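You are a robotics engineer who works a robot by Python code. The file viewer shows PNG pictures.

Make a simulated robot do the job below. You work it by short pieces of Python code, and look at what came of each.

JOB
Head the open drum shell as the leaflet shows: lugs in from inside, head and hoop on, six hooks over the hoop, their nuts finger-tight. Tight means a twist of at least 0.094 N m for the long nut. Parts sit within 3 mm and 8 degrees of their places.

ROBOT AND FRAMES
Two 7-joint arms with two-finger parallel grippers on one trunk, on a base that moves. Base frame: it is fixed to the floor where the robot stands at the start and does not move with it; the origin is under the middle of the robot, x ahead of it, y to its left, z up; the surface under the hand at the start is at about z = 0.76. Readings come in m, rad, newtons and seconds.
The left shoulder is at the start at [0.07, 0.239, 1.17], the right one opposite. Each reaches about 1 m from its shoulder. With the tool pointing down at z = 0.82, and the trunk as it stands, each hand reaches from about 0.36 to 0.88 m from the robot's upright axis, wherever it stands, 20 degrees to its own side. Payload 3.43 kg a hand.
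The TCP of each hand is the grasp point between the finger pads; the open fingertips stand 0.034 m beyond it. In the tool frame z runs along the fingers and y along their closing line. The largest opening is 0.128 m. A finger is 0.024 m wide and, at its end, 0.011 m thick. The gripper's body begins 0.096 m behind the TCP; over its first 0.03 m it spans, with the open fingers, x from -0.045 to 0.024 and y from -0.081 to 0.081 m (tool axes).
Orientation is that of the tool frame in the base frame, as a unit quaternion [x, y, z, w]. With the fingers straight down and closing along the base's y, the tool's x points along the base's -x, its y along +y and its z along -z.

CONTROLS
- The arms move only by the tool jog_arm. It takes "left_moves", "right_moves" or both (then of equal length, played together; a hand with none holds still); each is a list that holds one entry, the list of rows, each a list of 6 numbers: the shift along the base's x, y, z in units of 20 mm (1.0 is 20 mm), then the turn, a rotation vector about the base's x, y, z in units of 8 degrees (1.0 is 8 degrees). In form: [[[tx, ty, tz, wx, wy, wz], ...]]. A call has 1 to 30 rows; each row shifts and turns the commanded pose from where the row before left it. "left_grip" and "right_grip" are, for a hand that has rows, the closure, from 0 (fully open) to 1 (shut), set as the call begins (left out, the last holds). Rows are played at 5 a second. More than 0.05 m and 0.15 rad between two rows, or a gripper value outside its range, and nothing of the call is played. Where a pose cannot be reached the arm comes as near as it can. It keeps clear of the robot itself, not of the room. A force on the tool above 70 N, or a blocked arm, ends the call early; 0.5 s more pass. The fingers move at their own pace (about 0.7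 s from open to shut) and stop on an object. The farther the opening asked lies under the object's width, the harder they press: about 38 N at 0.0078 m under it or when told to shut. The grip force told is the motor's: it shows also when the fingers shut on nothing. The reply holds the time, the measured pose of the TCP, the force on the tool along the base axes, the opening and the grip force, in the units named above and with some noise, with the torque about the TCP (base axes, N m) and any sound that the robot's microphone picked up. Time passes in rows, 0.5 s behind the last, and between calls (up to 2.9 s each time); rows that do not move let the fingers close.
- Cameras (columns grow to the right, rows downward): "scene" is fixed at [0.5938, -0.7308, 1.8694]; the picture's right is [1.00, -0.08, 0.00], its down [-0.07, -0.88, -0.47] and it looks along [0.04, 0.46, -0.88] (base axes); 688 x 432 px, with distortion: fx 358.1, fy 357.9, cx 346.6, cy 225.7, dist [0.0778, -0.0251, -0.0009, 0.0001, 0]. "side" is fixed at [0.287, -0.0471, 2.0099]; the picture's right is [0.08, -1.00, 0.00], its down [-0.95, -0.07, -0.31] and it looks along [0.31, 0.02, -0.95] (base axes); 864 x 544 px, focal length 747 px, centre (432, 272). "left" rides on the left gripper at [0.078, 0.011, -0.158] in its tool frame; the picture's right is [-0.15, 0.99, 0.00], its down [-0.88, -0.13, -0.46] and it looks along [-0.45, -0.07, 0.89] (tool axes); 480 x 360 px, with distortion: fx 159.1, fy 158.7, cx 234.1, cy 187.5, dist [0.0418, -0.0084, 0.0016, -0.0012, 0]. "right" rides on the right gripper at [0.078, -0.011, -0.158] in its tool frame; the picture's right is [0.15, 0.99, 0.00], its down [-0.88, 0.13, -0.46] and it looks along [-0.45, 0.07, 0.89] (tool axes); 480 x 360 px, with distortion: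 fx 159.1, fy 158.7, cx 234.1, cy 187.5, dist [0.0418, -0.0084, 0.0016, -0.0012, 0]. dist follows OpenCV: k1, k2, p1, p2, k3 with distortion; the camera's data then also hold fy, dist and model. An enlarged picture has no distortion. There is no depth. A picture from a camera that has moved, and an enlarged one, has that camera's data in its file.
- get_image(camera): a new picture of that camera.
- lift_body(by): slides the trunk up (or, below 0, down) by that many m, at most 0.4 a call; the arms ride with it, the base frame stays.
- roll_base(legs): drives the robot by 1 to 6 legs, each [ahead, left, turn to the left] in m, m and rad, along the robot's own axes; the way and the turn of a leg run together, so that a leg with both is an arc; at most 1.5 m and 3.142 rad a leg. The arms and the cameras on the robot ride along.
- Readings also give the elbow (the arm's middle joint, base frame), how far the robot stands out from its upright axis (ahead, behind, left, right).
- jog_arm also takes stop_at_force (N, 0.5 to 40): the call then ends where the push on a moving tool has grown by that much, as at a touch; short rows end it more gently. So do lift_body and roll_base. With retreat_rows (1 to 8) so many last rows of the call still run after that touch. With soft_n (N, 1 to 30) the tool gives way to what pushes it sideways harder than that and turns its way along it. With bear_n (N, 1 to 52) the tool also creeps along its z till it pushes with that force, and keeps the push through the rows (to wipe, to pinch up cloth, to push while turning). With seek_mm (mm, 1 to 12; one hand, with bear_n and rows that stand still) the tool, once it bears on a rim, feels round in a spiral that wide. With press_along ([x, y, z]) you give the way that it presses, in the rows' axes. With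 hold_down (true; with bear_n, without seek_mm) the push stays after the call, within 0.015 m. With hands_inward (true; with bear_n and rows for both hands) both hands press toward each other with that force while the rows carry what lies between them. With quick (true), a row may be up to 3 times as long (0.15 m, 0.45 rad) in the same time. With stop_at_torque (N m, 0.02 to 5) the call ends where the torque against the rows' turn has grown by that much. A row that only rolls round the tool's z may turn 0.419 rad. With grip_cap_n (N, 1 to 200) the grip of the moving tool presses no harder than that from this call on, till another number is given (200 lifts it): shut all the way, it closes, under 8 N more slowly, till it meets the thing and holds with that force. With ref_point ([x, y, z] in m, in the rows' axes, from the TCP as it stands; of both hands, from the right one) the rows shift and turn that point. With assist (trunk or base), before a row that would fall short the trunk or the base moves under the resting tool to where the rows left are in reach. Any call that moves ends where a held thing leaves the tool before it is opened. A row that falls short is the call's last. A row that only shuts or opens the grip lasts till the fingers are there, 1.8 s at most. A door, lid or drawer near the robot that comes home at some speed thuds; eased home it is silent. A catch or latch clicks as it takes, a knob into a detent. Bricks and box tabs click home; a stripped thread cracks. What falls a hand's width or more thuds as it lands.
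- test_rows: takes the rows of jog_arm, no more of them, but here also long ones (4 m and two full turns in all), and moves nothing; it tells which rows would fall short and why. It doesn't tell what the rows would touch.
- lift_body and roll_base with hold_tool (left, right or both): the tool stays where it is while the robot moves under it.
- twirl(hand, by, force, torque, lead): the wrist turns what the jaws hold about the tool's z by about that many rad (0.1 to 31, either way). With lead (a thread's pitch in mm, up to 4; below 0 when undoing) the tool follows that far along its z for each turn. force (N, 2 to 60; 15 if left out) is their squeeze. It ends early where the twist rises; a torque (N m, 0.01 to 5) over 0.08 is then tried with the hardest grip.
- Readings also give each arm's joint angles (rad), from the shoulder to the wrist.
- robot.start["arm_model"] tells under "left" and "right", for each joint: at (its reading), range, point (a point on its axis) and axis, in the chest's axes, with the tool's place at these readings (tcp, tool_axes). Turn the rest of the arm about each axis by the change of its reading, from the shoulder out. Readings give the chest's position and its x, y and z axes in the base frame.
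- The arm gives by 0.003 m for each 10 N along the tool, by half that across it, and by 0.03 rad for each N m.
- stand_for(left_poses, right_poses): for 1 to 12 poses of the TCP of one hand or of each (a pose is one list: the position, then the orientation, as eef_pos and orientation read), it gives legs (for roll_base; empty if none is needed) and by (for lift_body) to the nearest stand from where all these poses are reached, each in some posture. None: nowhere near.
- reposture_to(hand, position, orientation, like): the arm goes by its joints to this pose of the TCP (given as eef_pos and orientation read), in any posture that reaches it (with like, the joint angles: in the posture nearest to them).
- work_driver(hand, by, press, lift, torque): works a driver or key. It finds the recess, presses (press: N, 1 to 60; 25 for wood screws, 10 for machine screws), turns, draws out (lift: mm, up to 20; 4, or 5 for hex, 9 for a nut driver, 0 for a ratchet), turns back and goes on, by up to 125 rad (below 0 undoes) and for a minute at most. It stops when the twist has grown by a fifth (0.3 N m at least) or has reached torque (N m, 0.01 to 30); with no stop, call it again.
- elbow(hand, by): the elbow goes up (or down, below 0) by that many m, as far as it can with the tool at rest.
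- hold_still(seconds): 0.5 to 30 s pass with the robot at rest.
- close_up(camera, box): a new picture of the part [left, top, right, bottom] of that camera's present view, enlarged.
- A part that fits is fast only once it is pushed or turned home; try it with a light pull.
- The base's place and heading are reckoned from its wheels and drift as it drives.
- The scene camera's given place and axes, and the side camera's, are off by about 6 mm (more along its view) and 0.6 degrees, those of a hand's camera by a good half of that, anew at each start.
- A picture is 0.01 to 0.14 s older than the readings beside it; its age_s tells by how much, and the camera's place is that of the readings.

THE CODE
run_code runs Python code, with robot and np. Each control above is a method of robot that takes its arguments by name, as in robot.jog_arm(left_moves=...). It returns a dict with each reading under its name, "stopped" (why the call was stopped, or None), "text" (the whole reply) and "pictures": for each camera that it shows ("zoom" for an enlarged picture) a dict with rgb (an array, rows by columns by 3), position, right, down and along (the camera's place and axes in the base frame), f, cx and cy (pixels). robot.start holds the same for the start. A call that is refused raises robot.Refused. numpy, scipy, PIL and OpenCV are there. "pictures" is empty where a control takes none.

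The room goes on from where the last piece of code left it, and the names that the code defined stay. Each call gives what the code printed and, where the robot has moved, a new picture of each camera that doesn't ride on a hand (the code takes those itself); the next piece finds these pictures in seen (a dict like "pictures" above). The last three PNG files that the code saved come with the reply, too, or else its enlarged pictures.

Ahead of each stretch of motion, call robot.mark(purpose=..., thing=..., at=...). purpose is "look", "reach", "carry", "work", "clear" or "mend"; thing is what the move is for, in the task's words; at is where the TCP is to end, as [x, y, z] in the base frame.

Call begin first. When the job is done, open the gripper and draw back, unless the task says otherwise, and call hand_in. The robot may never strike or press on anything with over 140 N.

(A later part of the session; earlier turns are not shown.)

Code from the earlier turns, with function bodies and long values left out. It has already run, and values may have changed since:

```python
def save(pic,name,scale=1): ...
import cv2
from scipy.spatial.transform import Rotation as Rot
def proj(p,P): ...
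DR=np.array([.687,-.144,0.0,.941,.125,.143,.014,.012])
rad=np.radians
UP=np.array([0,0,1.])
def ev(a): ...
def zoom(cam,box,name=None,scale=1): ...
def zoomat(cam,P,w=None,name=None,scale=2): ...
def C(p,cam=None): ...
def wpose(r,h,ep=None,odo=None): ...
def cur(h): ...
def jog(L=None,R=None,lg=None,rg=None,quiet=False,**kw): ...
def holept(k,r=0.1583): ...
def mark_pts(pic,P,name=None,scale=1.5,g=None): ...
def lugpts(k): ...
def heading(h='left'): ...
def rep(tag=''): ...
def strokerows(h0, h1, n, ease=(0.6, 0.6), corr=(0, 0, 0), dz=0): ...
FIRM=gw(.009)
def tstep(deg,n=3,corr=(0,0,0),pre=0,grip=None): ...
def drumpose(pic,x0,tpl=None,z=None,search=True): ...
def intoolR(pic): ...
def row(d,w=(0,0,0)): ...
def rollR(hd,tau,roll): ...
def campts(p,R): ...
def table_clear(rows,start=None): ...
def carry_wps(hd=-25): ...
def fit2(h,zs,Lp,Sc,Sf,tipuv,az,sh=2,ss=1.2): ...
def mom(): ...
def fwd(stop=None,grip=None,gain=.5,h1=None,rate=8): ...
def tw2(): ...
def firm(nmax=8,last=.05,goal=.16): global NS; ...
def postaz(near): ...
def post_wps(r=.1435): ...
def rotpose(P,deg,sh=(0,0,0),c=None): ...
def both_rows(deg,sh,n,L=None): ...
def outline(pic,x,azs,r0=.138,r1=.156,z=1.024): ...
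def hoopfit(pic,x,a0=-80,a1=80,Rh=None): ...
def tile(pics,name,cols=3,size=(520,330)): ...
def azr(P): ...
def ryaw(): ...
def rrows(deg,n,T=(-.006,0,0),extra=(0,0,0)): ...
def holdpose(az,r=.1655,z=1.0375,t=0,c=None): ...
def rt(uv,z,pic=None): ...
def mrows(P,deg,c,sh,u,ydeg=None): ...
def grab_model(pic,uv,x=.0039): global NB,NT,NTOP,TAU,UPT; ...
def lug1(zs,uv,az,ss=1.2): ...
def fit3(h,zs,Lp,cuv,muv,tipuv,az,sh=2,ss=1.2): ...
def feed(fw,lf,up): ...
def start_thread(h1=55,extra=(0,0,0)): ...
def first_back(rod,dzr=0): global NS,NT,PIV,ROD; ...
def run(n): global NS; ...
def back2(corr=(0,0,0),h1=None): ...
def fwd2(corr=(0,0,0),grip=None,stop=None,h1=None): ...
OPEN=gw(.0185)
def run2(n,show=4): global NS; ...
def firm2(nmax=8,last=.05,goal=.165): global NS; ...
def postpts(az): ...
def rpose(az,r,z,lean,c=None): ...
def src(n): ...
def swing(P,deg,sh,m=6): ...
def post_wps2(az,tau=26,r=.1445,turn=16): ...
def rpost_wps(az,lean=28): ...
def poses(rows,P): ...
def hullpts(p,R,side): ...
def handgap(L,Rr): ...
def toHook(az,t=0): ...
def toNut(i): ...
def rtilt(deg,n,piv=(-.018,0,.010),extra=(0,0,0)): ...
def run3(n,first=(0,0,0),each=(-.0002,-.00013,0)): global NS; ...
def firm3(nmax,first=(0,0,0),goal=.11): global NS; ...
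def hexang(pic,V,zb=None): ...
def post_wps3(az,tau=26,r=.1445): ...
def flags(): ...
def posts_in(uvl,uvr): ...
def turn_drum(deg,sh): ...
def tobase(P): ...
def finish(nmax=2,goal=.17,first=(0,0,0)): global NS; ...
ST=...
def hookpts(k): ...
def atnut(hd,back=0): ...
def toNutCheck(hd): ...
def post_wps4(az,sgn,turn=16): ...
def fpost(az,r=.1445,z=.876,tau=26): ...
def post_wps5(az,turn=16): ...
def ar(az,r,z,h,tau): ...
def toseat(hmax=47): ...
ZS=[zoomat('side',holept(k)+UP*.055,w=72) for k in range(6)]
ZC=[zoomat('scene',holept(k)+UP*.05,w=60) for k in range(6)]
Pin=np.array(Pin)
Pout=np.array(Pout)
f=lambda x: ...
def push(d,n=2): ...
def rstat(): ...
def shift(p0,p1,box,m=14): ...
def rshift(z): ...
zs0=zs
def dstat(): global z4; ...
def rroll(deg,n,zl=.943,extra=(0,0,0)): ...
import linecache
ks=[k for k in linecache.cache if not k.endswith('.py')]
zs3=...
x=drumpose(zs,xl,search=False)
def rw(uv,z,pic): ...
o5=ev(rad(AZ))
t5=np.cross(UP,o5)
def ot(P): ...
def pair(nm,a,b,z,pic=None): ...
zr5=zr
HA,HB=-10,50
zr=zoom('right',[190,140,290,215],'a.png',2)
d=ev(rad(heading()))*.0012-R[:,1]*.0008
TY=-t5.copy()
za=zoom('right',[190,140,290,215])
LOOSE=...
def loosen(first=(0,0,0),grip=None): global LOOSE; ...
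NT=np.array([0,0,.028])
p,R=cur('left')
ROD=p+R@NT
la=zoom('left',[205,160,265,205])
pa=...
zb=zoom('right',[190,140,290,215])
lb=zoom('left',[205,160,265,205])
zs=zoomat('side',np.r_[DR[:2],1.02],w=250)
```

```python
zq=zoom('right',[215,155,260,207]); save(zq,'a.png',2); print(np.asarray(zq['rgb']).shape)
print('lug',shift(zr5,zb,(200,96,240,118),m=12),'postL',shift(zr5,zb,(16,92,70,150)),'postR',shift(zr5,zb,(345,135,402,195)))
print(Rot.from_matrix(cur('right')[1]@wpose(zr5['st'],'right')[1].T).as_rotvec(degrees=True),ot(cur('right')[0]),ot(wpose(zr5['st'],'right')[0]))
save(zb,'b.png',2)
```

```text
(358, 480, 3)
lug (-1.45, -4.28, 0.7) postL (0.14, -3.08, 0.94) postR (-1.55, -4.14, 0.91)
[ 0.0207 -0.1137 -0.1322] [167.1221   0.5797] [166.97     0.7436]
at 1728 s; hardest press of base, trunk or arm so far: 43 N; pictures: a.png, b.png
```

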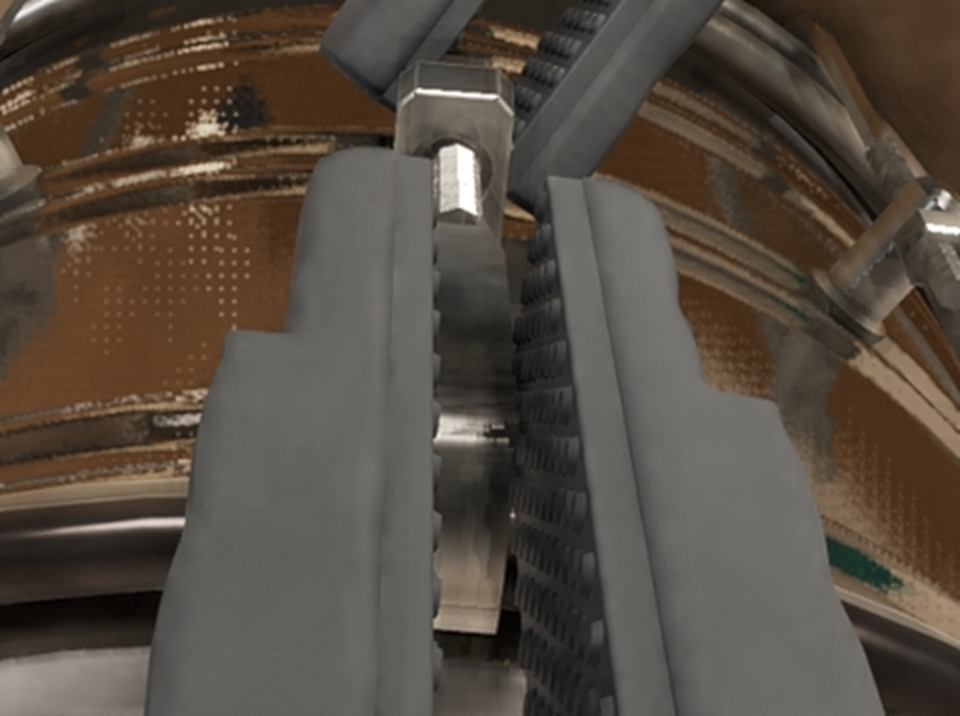

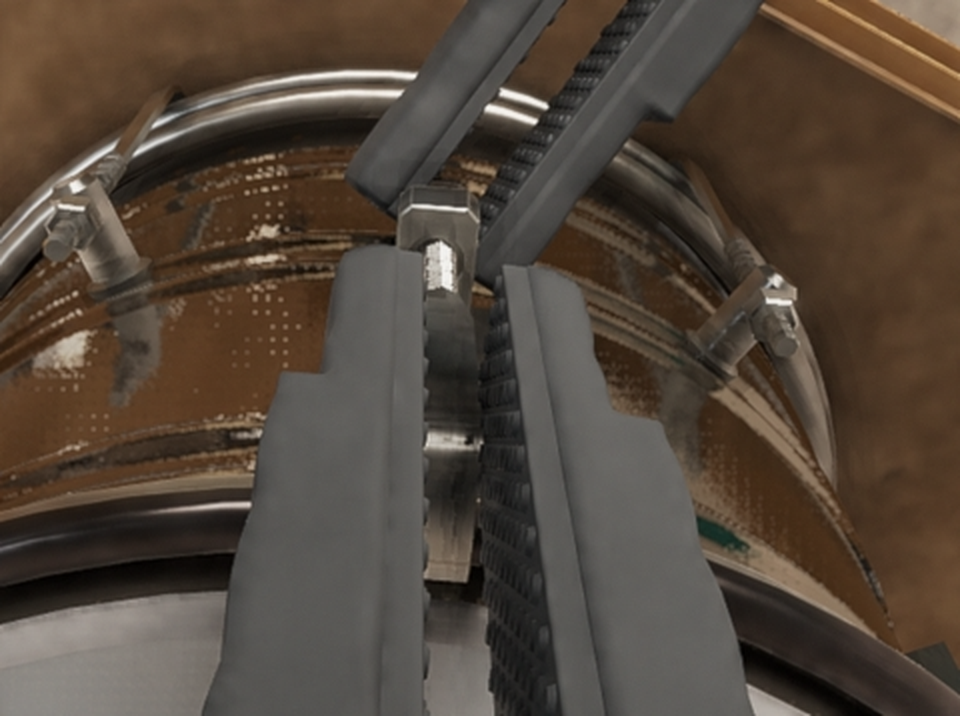

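```python
n=4
Rr=np.r_[rrows(-4.2,n,T=(-.0245,0,0),extra=TY*.0003),np.zeros((2,6))]
Lr=np.r_[np.tile(row(TY*.0016/n+o5*.0004/n),(n,1)),np.zeros((2,6))]
print(handgap(Lr,Rr))
robot.mark(purpose='mend',thing='hook 5',at=(cur('right')[0]+TY*.002).tolist())
jog(Lr,Rr,stop_at_force=10,quiet=True); rep('square'); rstat(); print(ryaw())
zb=zoom('right',[190,140,290,215],'b.png',2); lb=zoom('left',[205,160,265,205],'a.png',1)
zs=zoomat('side',np.r_[DR[:2],1.02],w=250); x1=drumpose(zs,x,search=False)
```

```text
[0.07  0.07  0.07  0.069 0.069 0.069]
square hd -10.3 nut [ 0.9 -1.5  0. ] FL [-1.83 -1.27 -0.46] Tz -0.008 w 0.0126 | R [1.3 3.  0. ] [-0.35, -1.61, 2.78] 0.02  []
   R along 2.35 [1.3 3.  0. ] Fy -1.4 [-0.35 -1.61  2.78] [0.01, -0.06, 0.02] w 0.0094
16.22799210890968
drum [ 0.7017 -0.0996] deg -460.61 corr 0.99
at 1730 s; hardest press of base, trunk or arm so far: 43 N; pictures: scene, side, b.png, a.png
```

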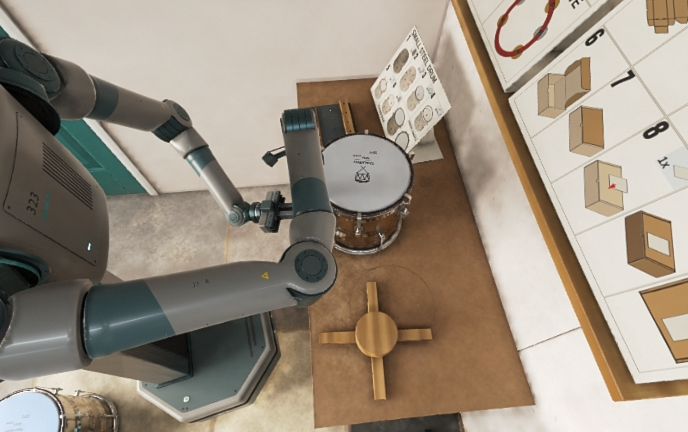

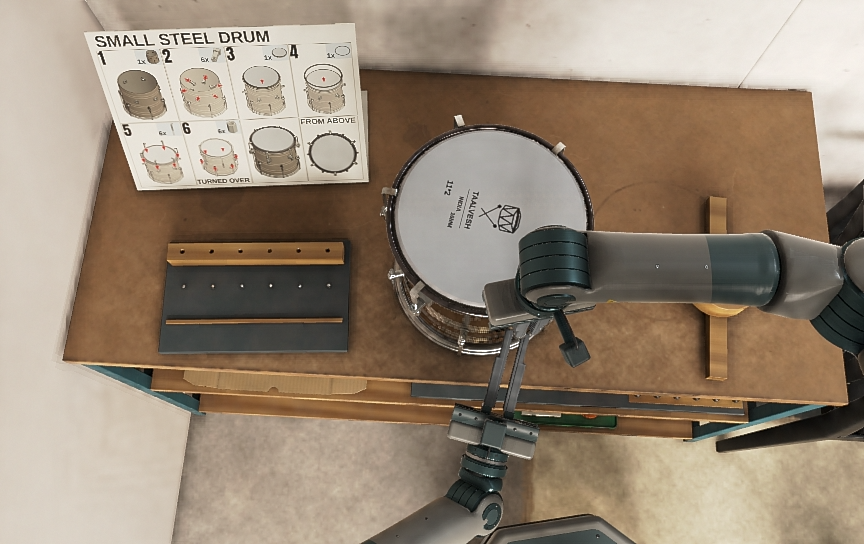

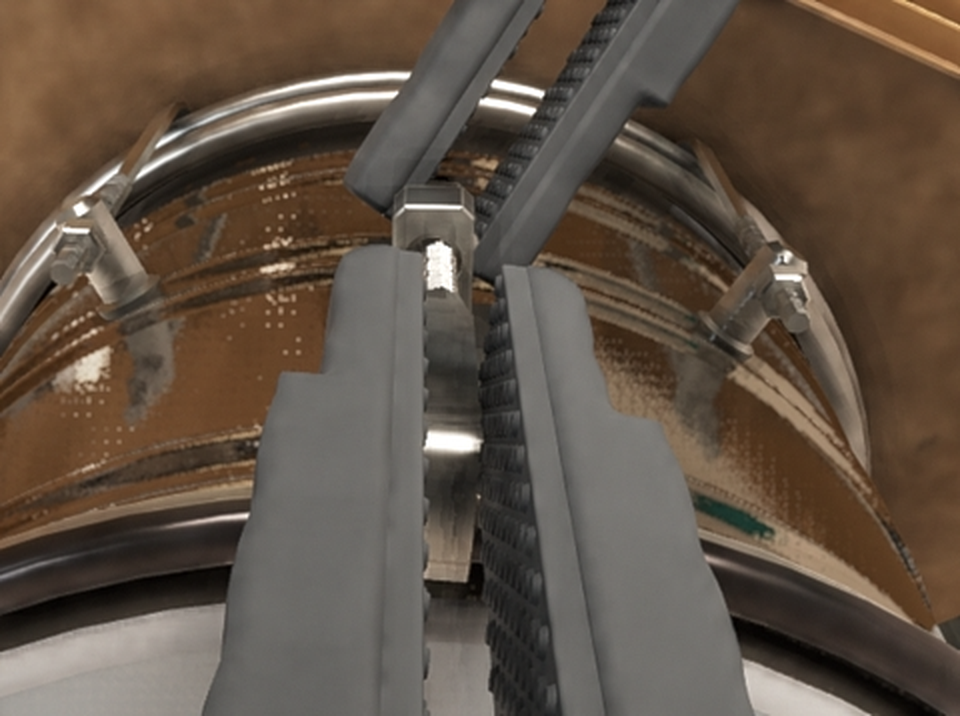

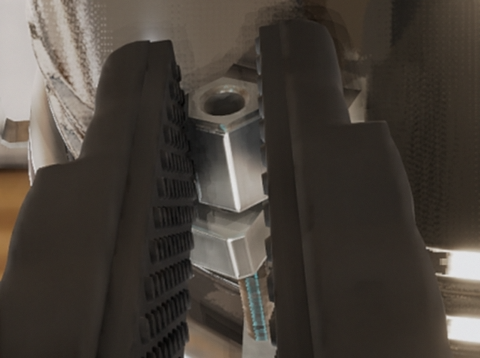

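```python
A=rw((470,583),1.028,zb); B=rw((479,447),1.026,zb); d=B-A; print('right edge tip',ot(A).round(1),'bend',ot(B).round(1),'yaw',np.degrees(np.arctan2(d@t5,d@o5)))
A=rw((470,591),1.028,zr5); B=rw((471,457),1.026,zr5); d=B-A; print('before tip',ot(A).round(1),'bend',ot(B).round(1),'yaw',np.degrees(np.arctan2(d@t5,d@o5)))
pair('lug tip',(403,206),(462,206),.9457,zb)
print('hole',ot(rw((433,262),.9457,zb)).round(1),'rod',ot(rw((440,262),.9457,zb)).round(1))
print('posts',ot(rw((63,272),.893,zb)).round(1),ot(rw((797,321),.893,zb)).round(1))
```

```text
right edge tip [139.9  -5.9] bend [158.8  -5.6] yaw 1.10427817419661
before tip [143.1  -6.2] bend [161.2  -3.6] yaw 8.200963635192949
lug tip mid r,t [164.5   1. ] len 10.1 yaw 4.0
hole [154.4   0.2] rod [154.5  -1. ]
posts [127.9  77.2] [127.9 -79.9]
at 1730 s; hardest press of base, trunk or arm so far: 43 N; pictures: none, as the robot has not moved
```

```python
HOLD=cur('right'); z0=zb; pics=[]
robot.mark(purpose='mend',thing='nut of hook 5',at=atnut(HB)[0].tolist())
for i,g in enumerate((FIRM,FIRM,FIRM)):
    fwd2(grip=g,corr=(-.0003,0,0) if i==0 else (0,0,0)); pics.append(zoom('left',[205,160,265,205]))
    if ST['left_gripper_width']>.0136 or 'leant' in ST['text'] or -mom()[2]>.2 or np.linalg.norm(ST['left_ft_force'])>7: print('halt',i); break
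    back2(corr=(-.0002,-.0001,0)); pics.append(zoom('left',[205,160,265,205]))
rstat(); zb=zoom('right',[190,140,290,215])
tile(pics[-2:]+[z0,zb],'a.png',2,(800,600))
```

```text
fwd hd 49.7 nut [ 0.1 -0.4 -0.2] FL [ 2.3  0.5 -0.8] Tz -0.041 w 0.0126 | R [-0.1  0.5 -0.1] [-1.0, -0.1, 2.3] 0.15  []
back hd -10.2 nut [ 1.5 -0.1  0.2] FL [1.2 0.3 1. ] Tz -0.004 w 0.0184 | R [-0.2  0.5 -0.1] [-2.0, 0.2, 3.9] 0.02  []
fwd hd 49.6 nut [-0.2 -2.2  0.2] FL [ 1.1 -1.1  1.1] Tz -0.068 w 0.0125 | R [-0.2  0.4 -0.2] [-0.6, 1.6, 2.5] 0.11  []
back hd -10.0 nut [-0.6 -0.2  0.5] FL [-0.8  0.  -0.4] Tz -0.026 w 0.0184 | R [-0.2  0.4 -0.3] [-1.4, 0.3, 2.1] 0.03  []
fwd hd 49.6 nut [-0.7 -1.2 -0.3] FL [ 2.8 -2.3  0.3] Tz -0.072 w 0.0127 | R [-1.9  0.7 -0.1] [-0.6, 1.9, 2.6] 0.12  []
back hd -10.2 nut [-0.  -0.9 -0.7] FL [ 0.7 -0.6 -0.3] Tz 0.043 w 0.0188 | R [-1.9  0.7 -0.2] [-1.1, 0.2, 0.9] 0.06  []
   R along 3.67 [-0.6  3.7 -0.2] Fy 0.6 [-1.1  0.2  0.9] [0.01, 0.18, 0.06] w 0.0093
at 1744 s; hardest press of base, trunk or arm so far: 43 N; pictures: scene, side, a.png
```

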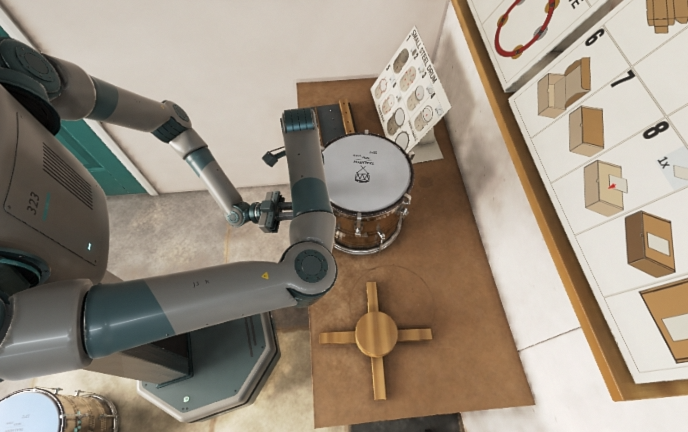

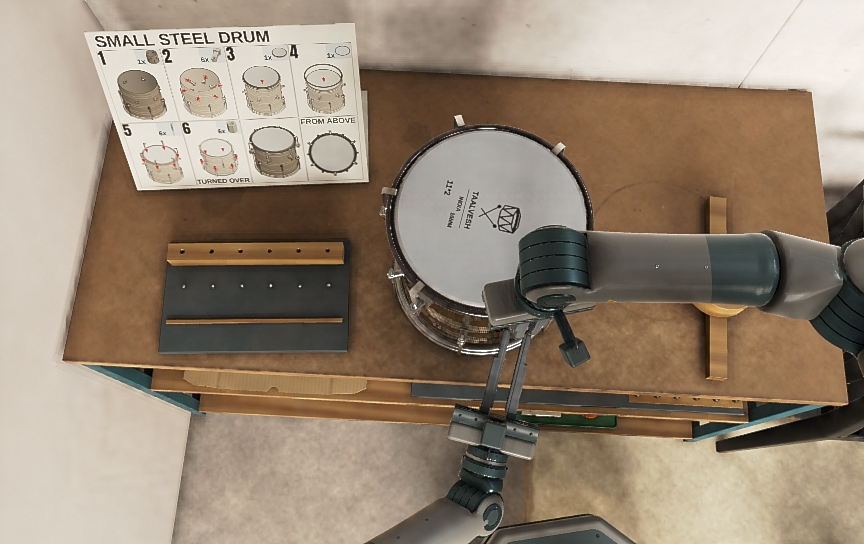

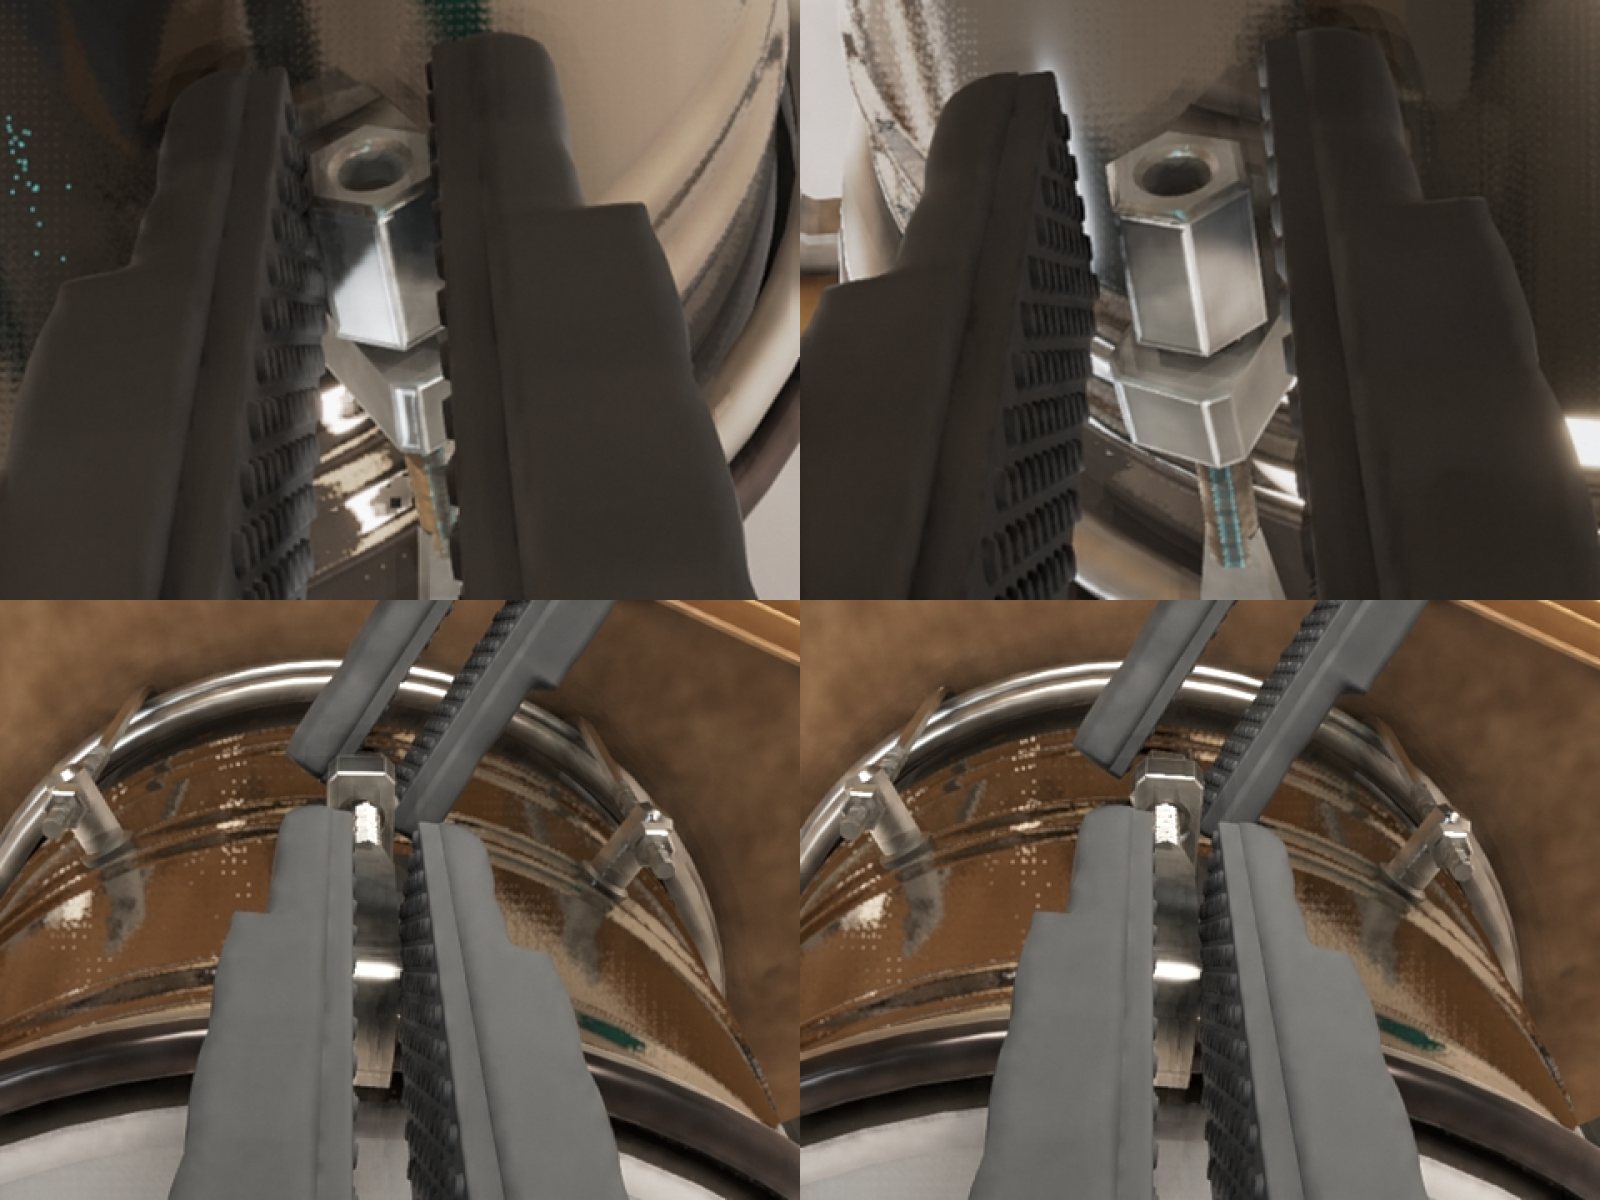

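```python
tw=tstep(25,n=4,pre=2,grip=1,corr=np.array([.0006,.0003,0]))
ok=tw>.25 or toseat(); print(ok)
lb=zoom('left',[205,160,265,205]); zb=zoom('right',[190,140,290,215]); rstat(); print(ryaw())
tile([lb,zb],'a.png',2,(800,600))
```

```text
hd 14.6 twist L 0.143 R 0.060 F [-1.97 -2.3  -0.13] [-1.69, 1.45, 0.75] w 0.0122 37.5  []
hd 25.6 twist L 0.133 R 0.140 F [-1.47 -2.65 -0.1 ] [-2.0, 1.73, 0.77] w 0.0122 38.2  []
hd 36.6 twist L 0.122 R 0.140 F [-0.67 -2.74 -0.16] [-1.93, 2.06, 1.66] w 0.0122 37.7  []
hd 47.0 twist L 0.141 R 0.130 F [-0.05 -2.18 -0.22] [-2.71, 2.0, 1.39] w 0.0122 38.3  []
False
   R along 3.58 [-0.6  3.6 -0.3] Fy 2.8 [-2.71  2.    1.39] [0.03, -0.08, 0.13] w 0.0093
16.228876241573474
at 1749 s; hardest press of base, trunk or arm so far: 43 N; pictures: scene, side, a.png
```

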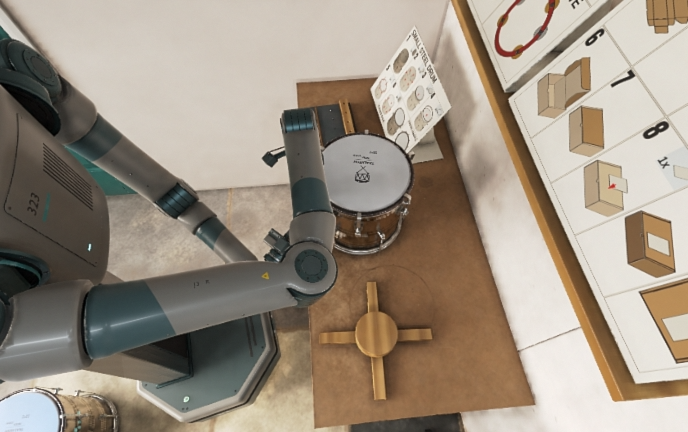

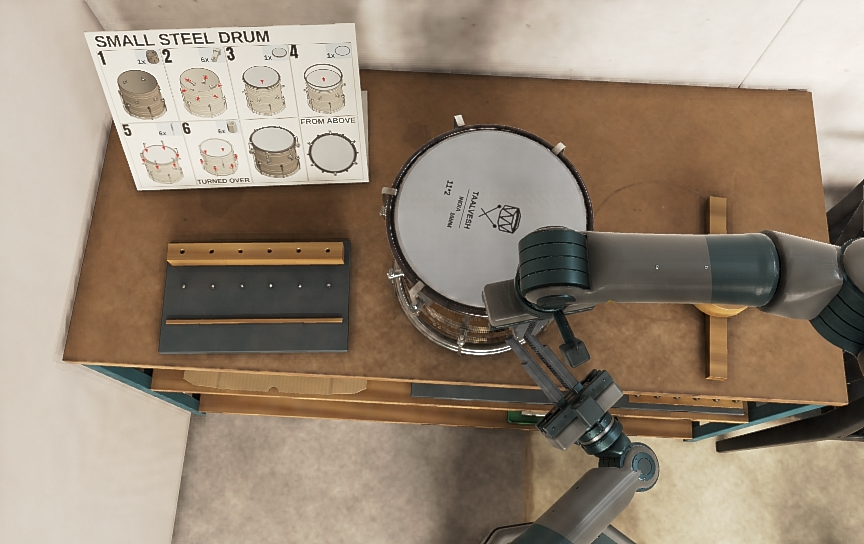

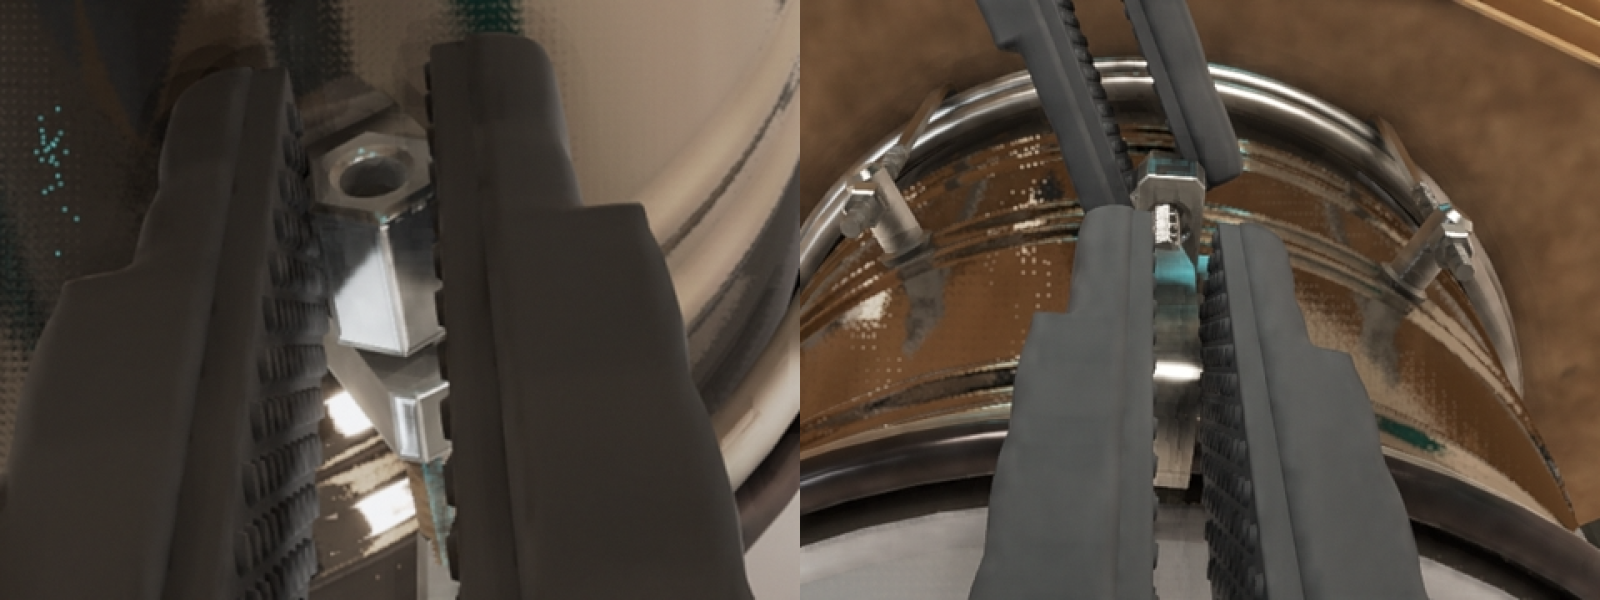

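```python
h=heading(); jog(L=strokerows(h,h-60,8,corr=np.array([-.0008,-.0008,0])),lg=OPEN,quiet=True); rep('back'); la=zoom('left',[205,160,265,205])
tw=tstep(12,n=3,pre=2,grip=1)
ok=(tw>.21 and ST['left_gripper_width']>.0124) or tw>.28 or toseat(); print(ok)
lb=zoom('left',[205,160,265,205]); zb=zoom('right',[190,140,290,215]); rstat(); print(ryaw())
tile([la,lb,z0,zb],'a.png',2,(800,600))
```

```text
back hd -12.7 nut [-0.5 -0.4  1. ] FL [-0.8  0.8 -0.7] Tz -0.016 w 0.0186 | R [-1.9  0.6 -0.3] [-1.7, -0.1, 0.9] 0.05  []
hd -1.1 twist L 0.130 R 0.010 F [ 0.47 -1.87  0.24] [-2.22, -0.18, 1.5] w 0.012 38.6  []
hd 10.0 twist L 0.175 R 0.080 F [-1.88 -2.04  0.29] [-1.5, 0.35, 1.12] w 0.012 38.7  []
hd 20.8 twist L 0.224 R 0.110 F [-2.26 -1.48  0.25] [-2.11, 0.27, 1.15] w 0.012 38.2  []
hd 32.2 twist L 0.202 R 0.120 F [-1.92 -1.54  0.16] [-1.7, 1.73, 0.99] w 0.012 38.8  []
hd 42.8 twist L 0.308 R 0.180 F [-0.12 -0.72 -0.24] [-2.75, 0.62, 1.28] w 0.0124 38.0  []
True
   R along 3.39 [-0.6  3.4 -0.4] Fy 1.5 [-2.75  0.62  1.28] [0.03, -0.04, 0.18] w 0.0093
16.45569913929038
at 1758 s; hardest press of base, trunk or arm so far: 43 N; pictures: scene, side, a.png
```

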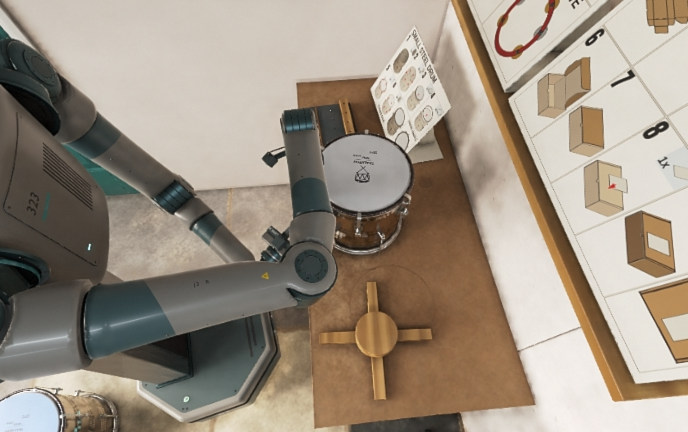

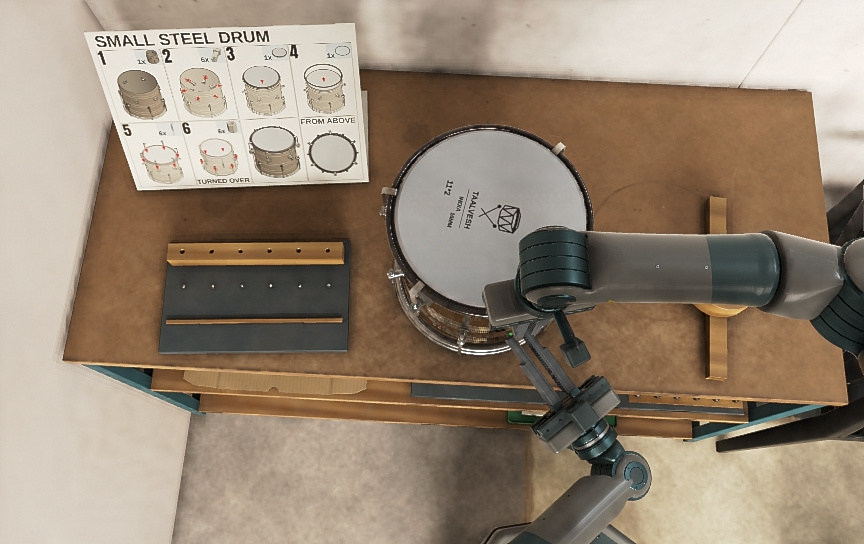

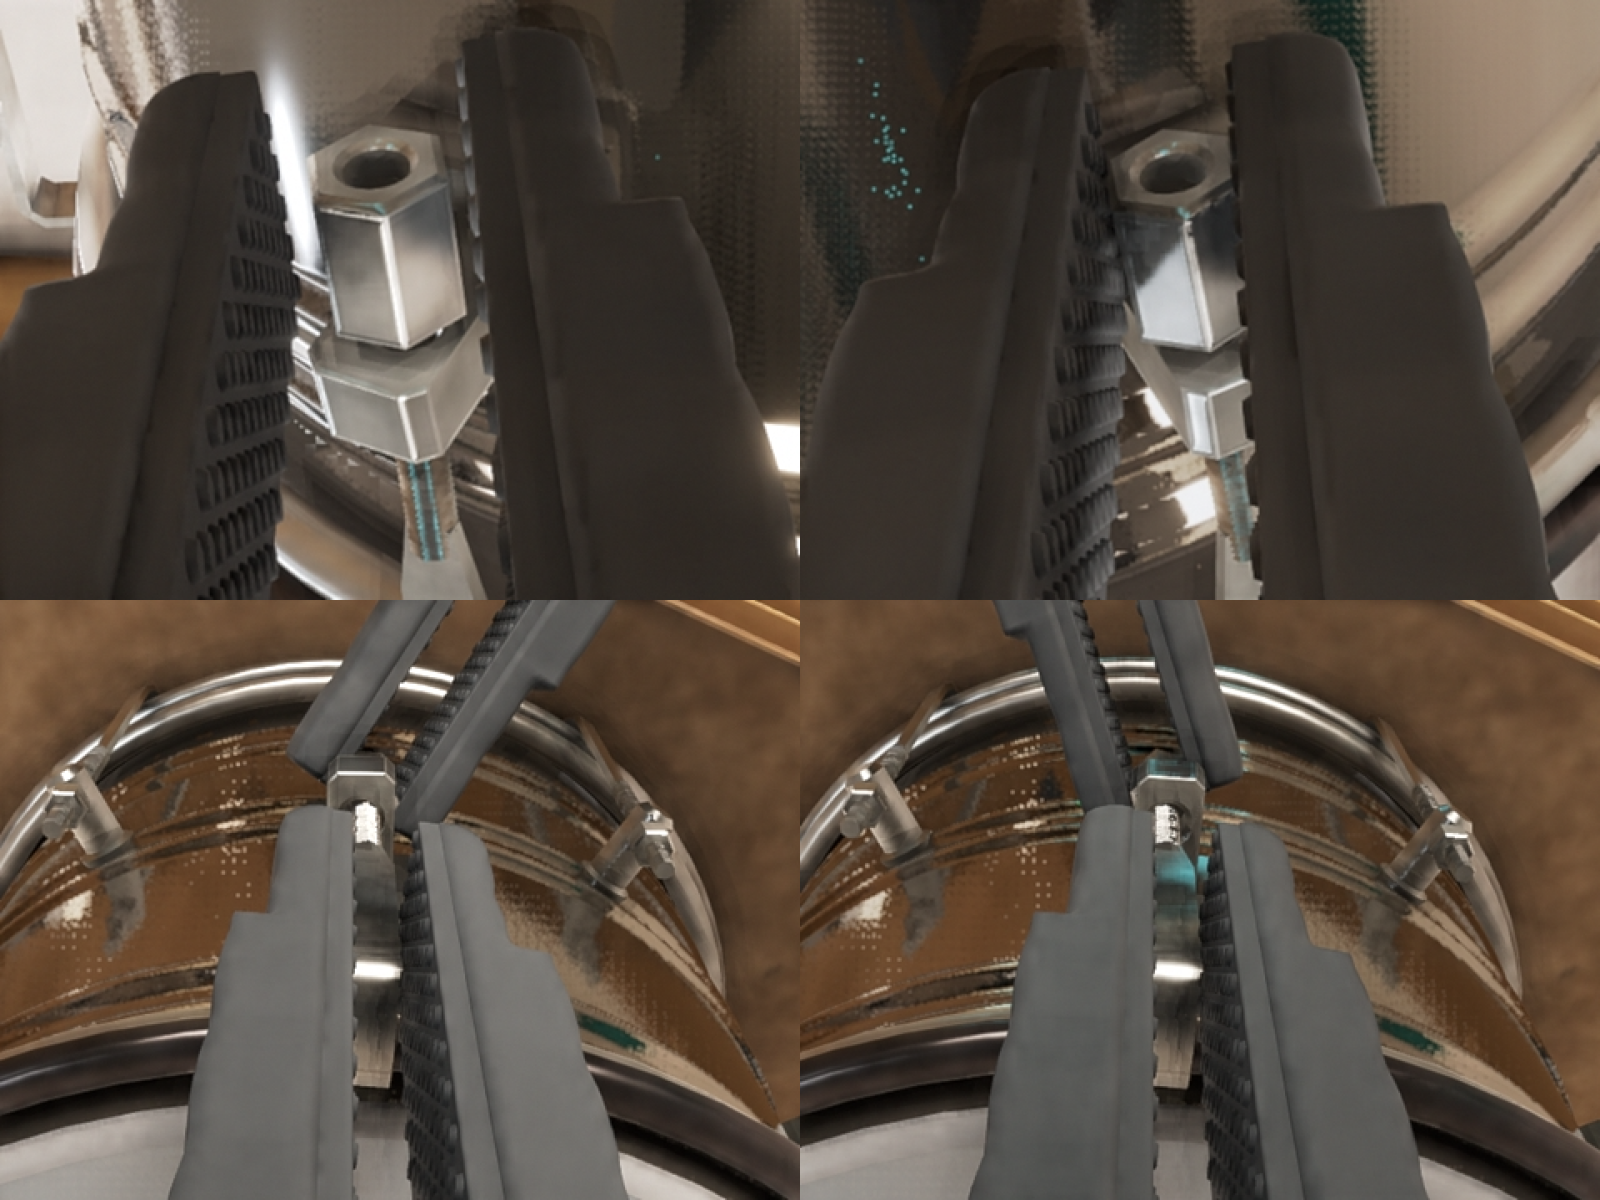

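```python
print([round((np.degrees(DR[2])+60*k)%360,1) for k in range(6)])
ZS2=[zoomat('side',holept(k)+UP*.05,w=100) for k in range(6)]; ZC2=[zoomat('scene',holept(k)+UP*.04,w=70) for k in range(6)]
tile([mark_pts(ZS2[k],np.r_[lugpts(k),hookpts(k)],None,1) for k in range(5)],'a.png',2,(691,435))
tile([mark_pts(ZC2[k],np.r_[lugpts(k),hookpts(k)],None,1) for k in range(5)],'b.png',2,(688,432))
zc=zoom('scene',[290,115,450,265],'c.png',1.8)
```

```text
[np.float64(260.6), np.float64(320.6), np.float64(20.6), np.float64(80.6), np.float64(140.6), np.float64(200.6)]
at 1758 s; hardest press of base, trunk or arm so far: 43 N; pictures: a.png, b.png, c.png
```

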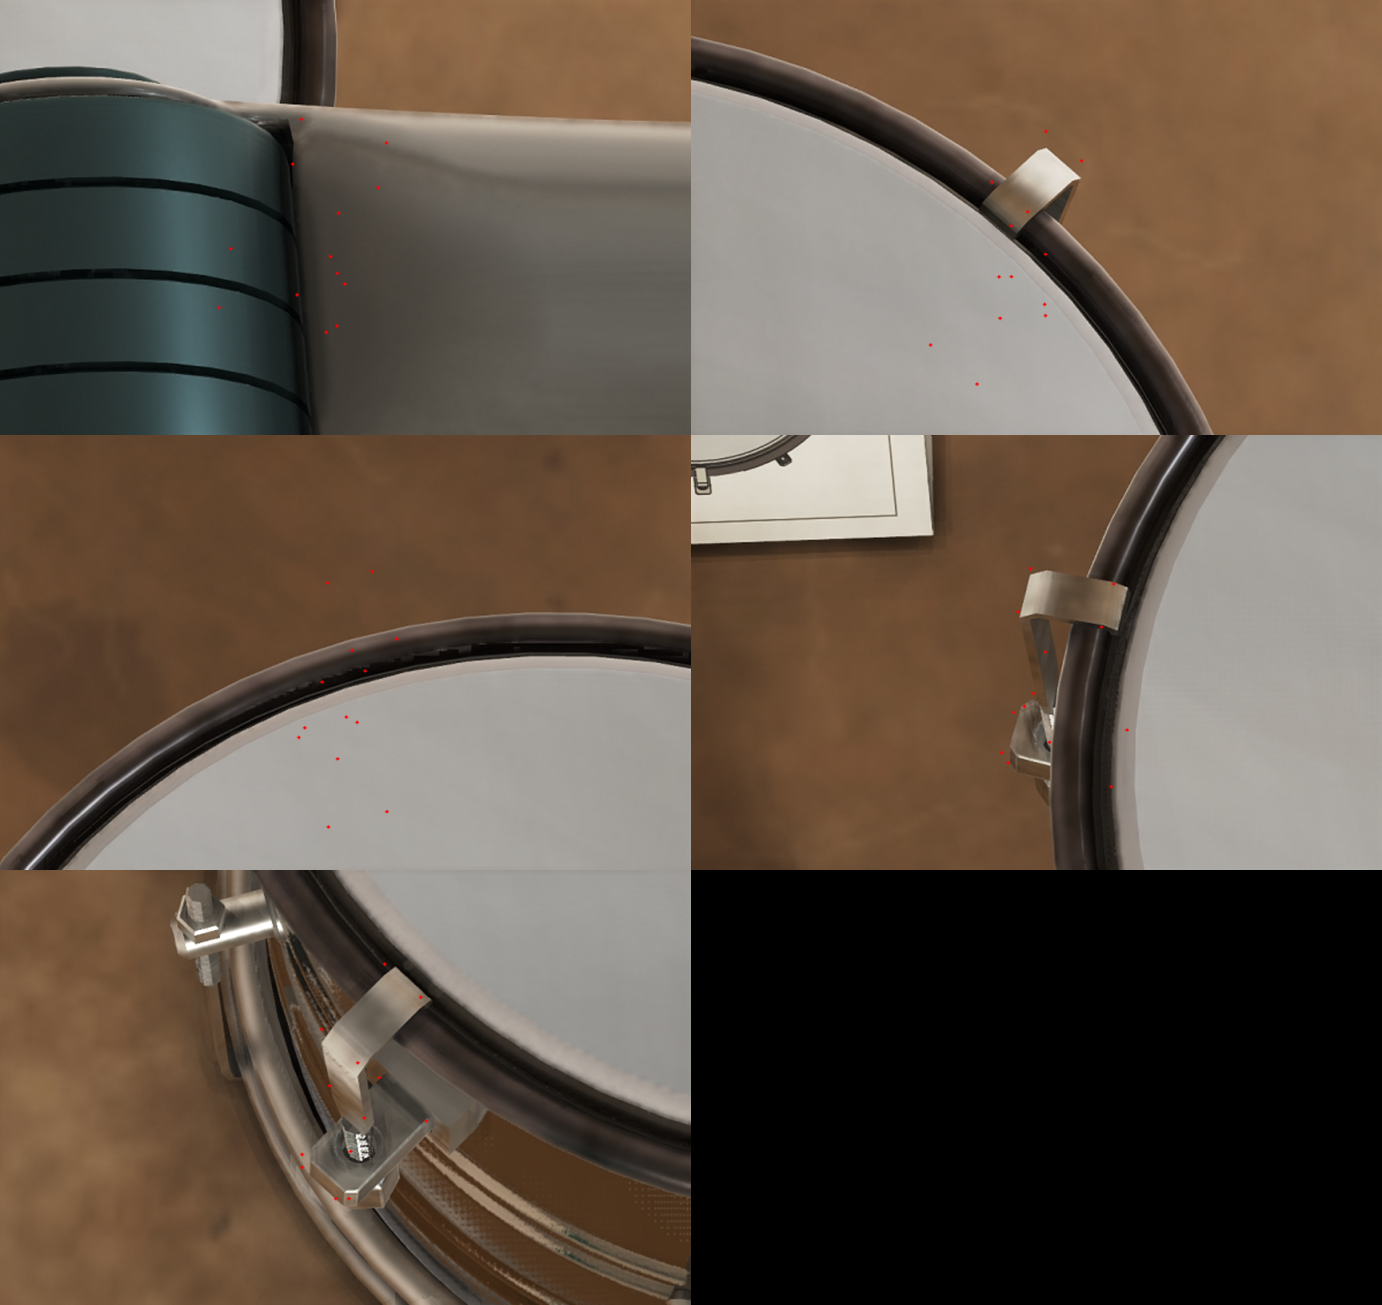

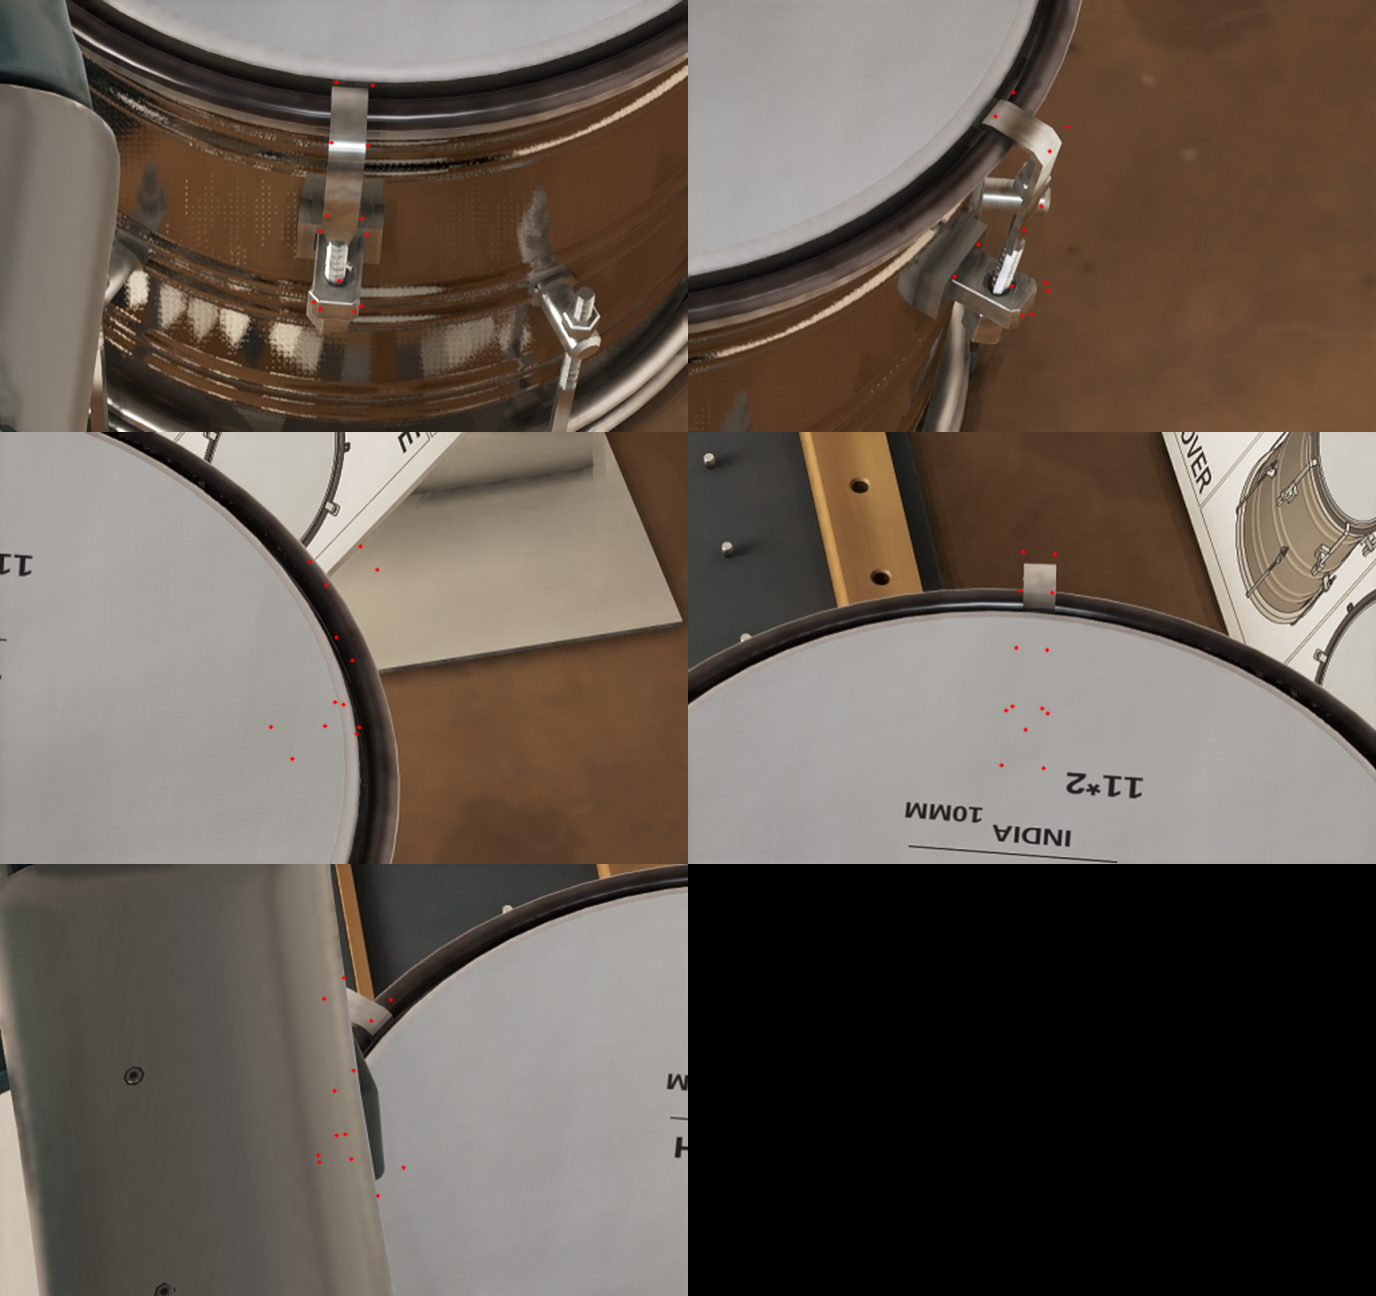

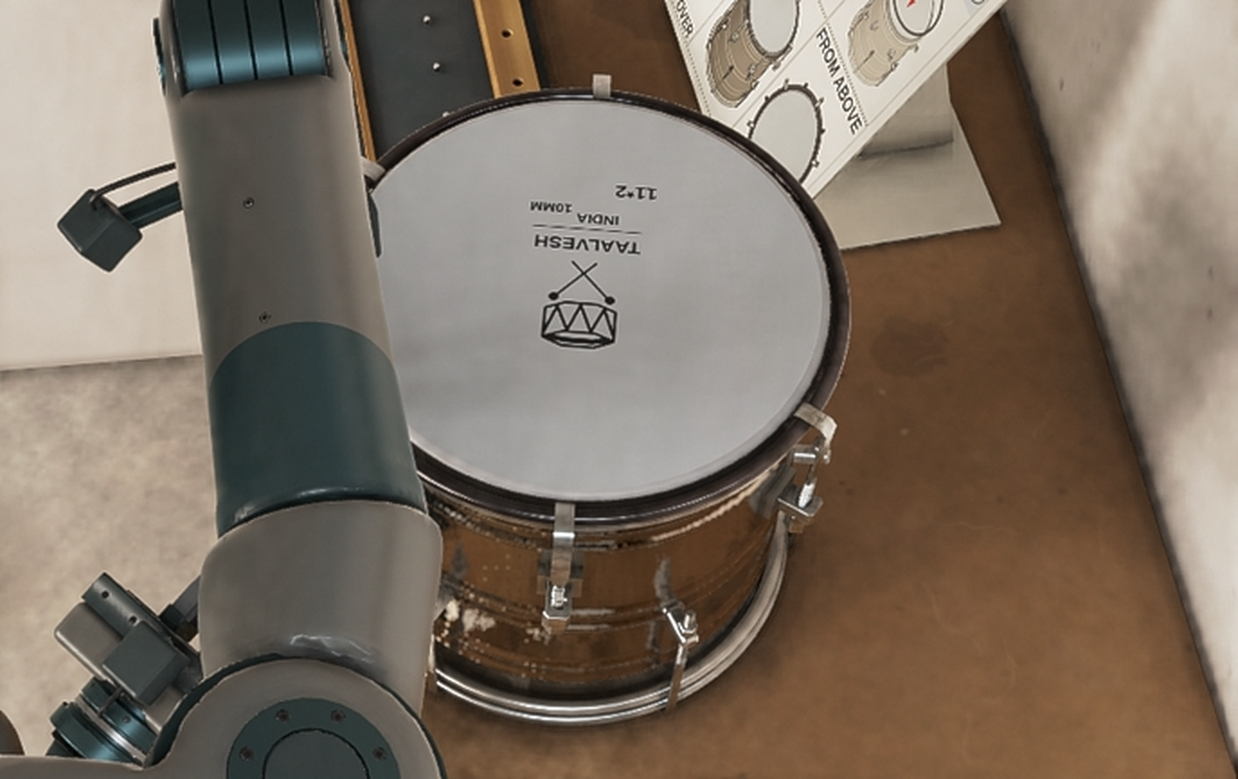

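```python
def crop(pic,P,w=110,size=(600,400)):
    u,v=proj(C(pic),P)[0]; A=np.asarray(pic['rgb']).astype(np.uint8); h=w*size[1]/size[0]
    M=np.array([[size[0]/w,0,-(u-w/2)*size[0]/w],[0,size[0]/w,-(v-h/2)*size[0]/w]]); return cv2.warpAffine(A,M,size,flags=cv2.INTER_CUBIC)
def hk(D,k,r=.15,z=1.01): return np.r_[D[:2],z]+ev(D[2]+k*np.pi/3)*r
D1=np.array([0.6979,-0.1045,rad(-397.38)]); D2=np.array([0.6977,-0.1036,rad(-397.65)])
ims=[crop(ZS[2],hk(D1,2),w=620),crop(ZC[2],hk(D1,2),w=400),crop(zs0,hk(D2,2),w=180),crop(zs3,hk(DR,2),w=172),crop(ZS2[3],hk(DR,3),w=450),crop(ZS[3],hk(D1,3),w=620)]
tile(ims,'a.png',2,(600,400))
for k in range(6):
    o=ev(D1[2]+k*np.pi/3); t_=np.cross(UP,o); a=Pin[k]-[D1[0],D1[1],0]; b=Pout[k]-[D1[0],D1[1],0]
    print(k,'claw tip r %.1f t %.1f z %.1f | bend r %.1f t %.1f'%(a@o*1e3,a@t_*1e3,a[2]*1e3,b@o*1e3,b@t_*1e3))
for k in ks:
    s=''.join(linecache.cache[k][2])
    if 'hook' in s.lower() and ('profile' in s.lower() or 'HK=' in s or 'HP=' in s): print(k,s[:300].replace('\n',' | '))
```

```text
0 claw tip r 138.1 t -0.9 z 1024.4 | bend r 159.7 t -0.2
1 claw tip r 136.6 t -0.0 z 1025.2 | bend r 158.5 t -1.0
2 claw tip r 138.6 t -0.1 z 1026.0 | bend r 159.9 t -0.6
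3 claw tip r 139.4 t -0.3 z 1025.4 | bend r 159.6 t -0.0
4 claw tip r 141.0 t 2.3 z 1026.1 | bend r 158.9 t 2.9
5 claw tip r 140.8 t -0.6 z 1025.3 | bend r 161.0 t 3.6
at 1758 s; hardest press of base, trunk or arm so far: 43 N; pictures: a.png
```

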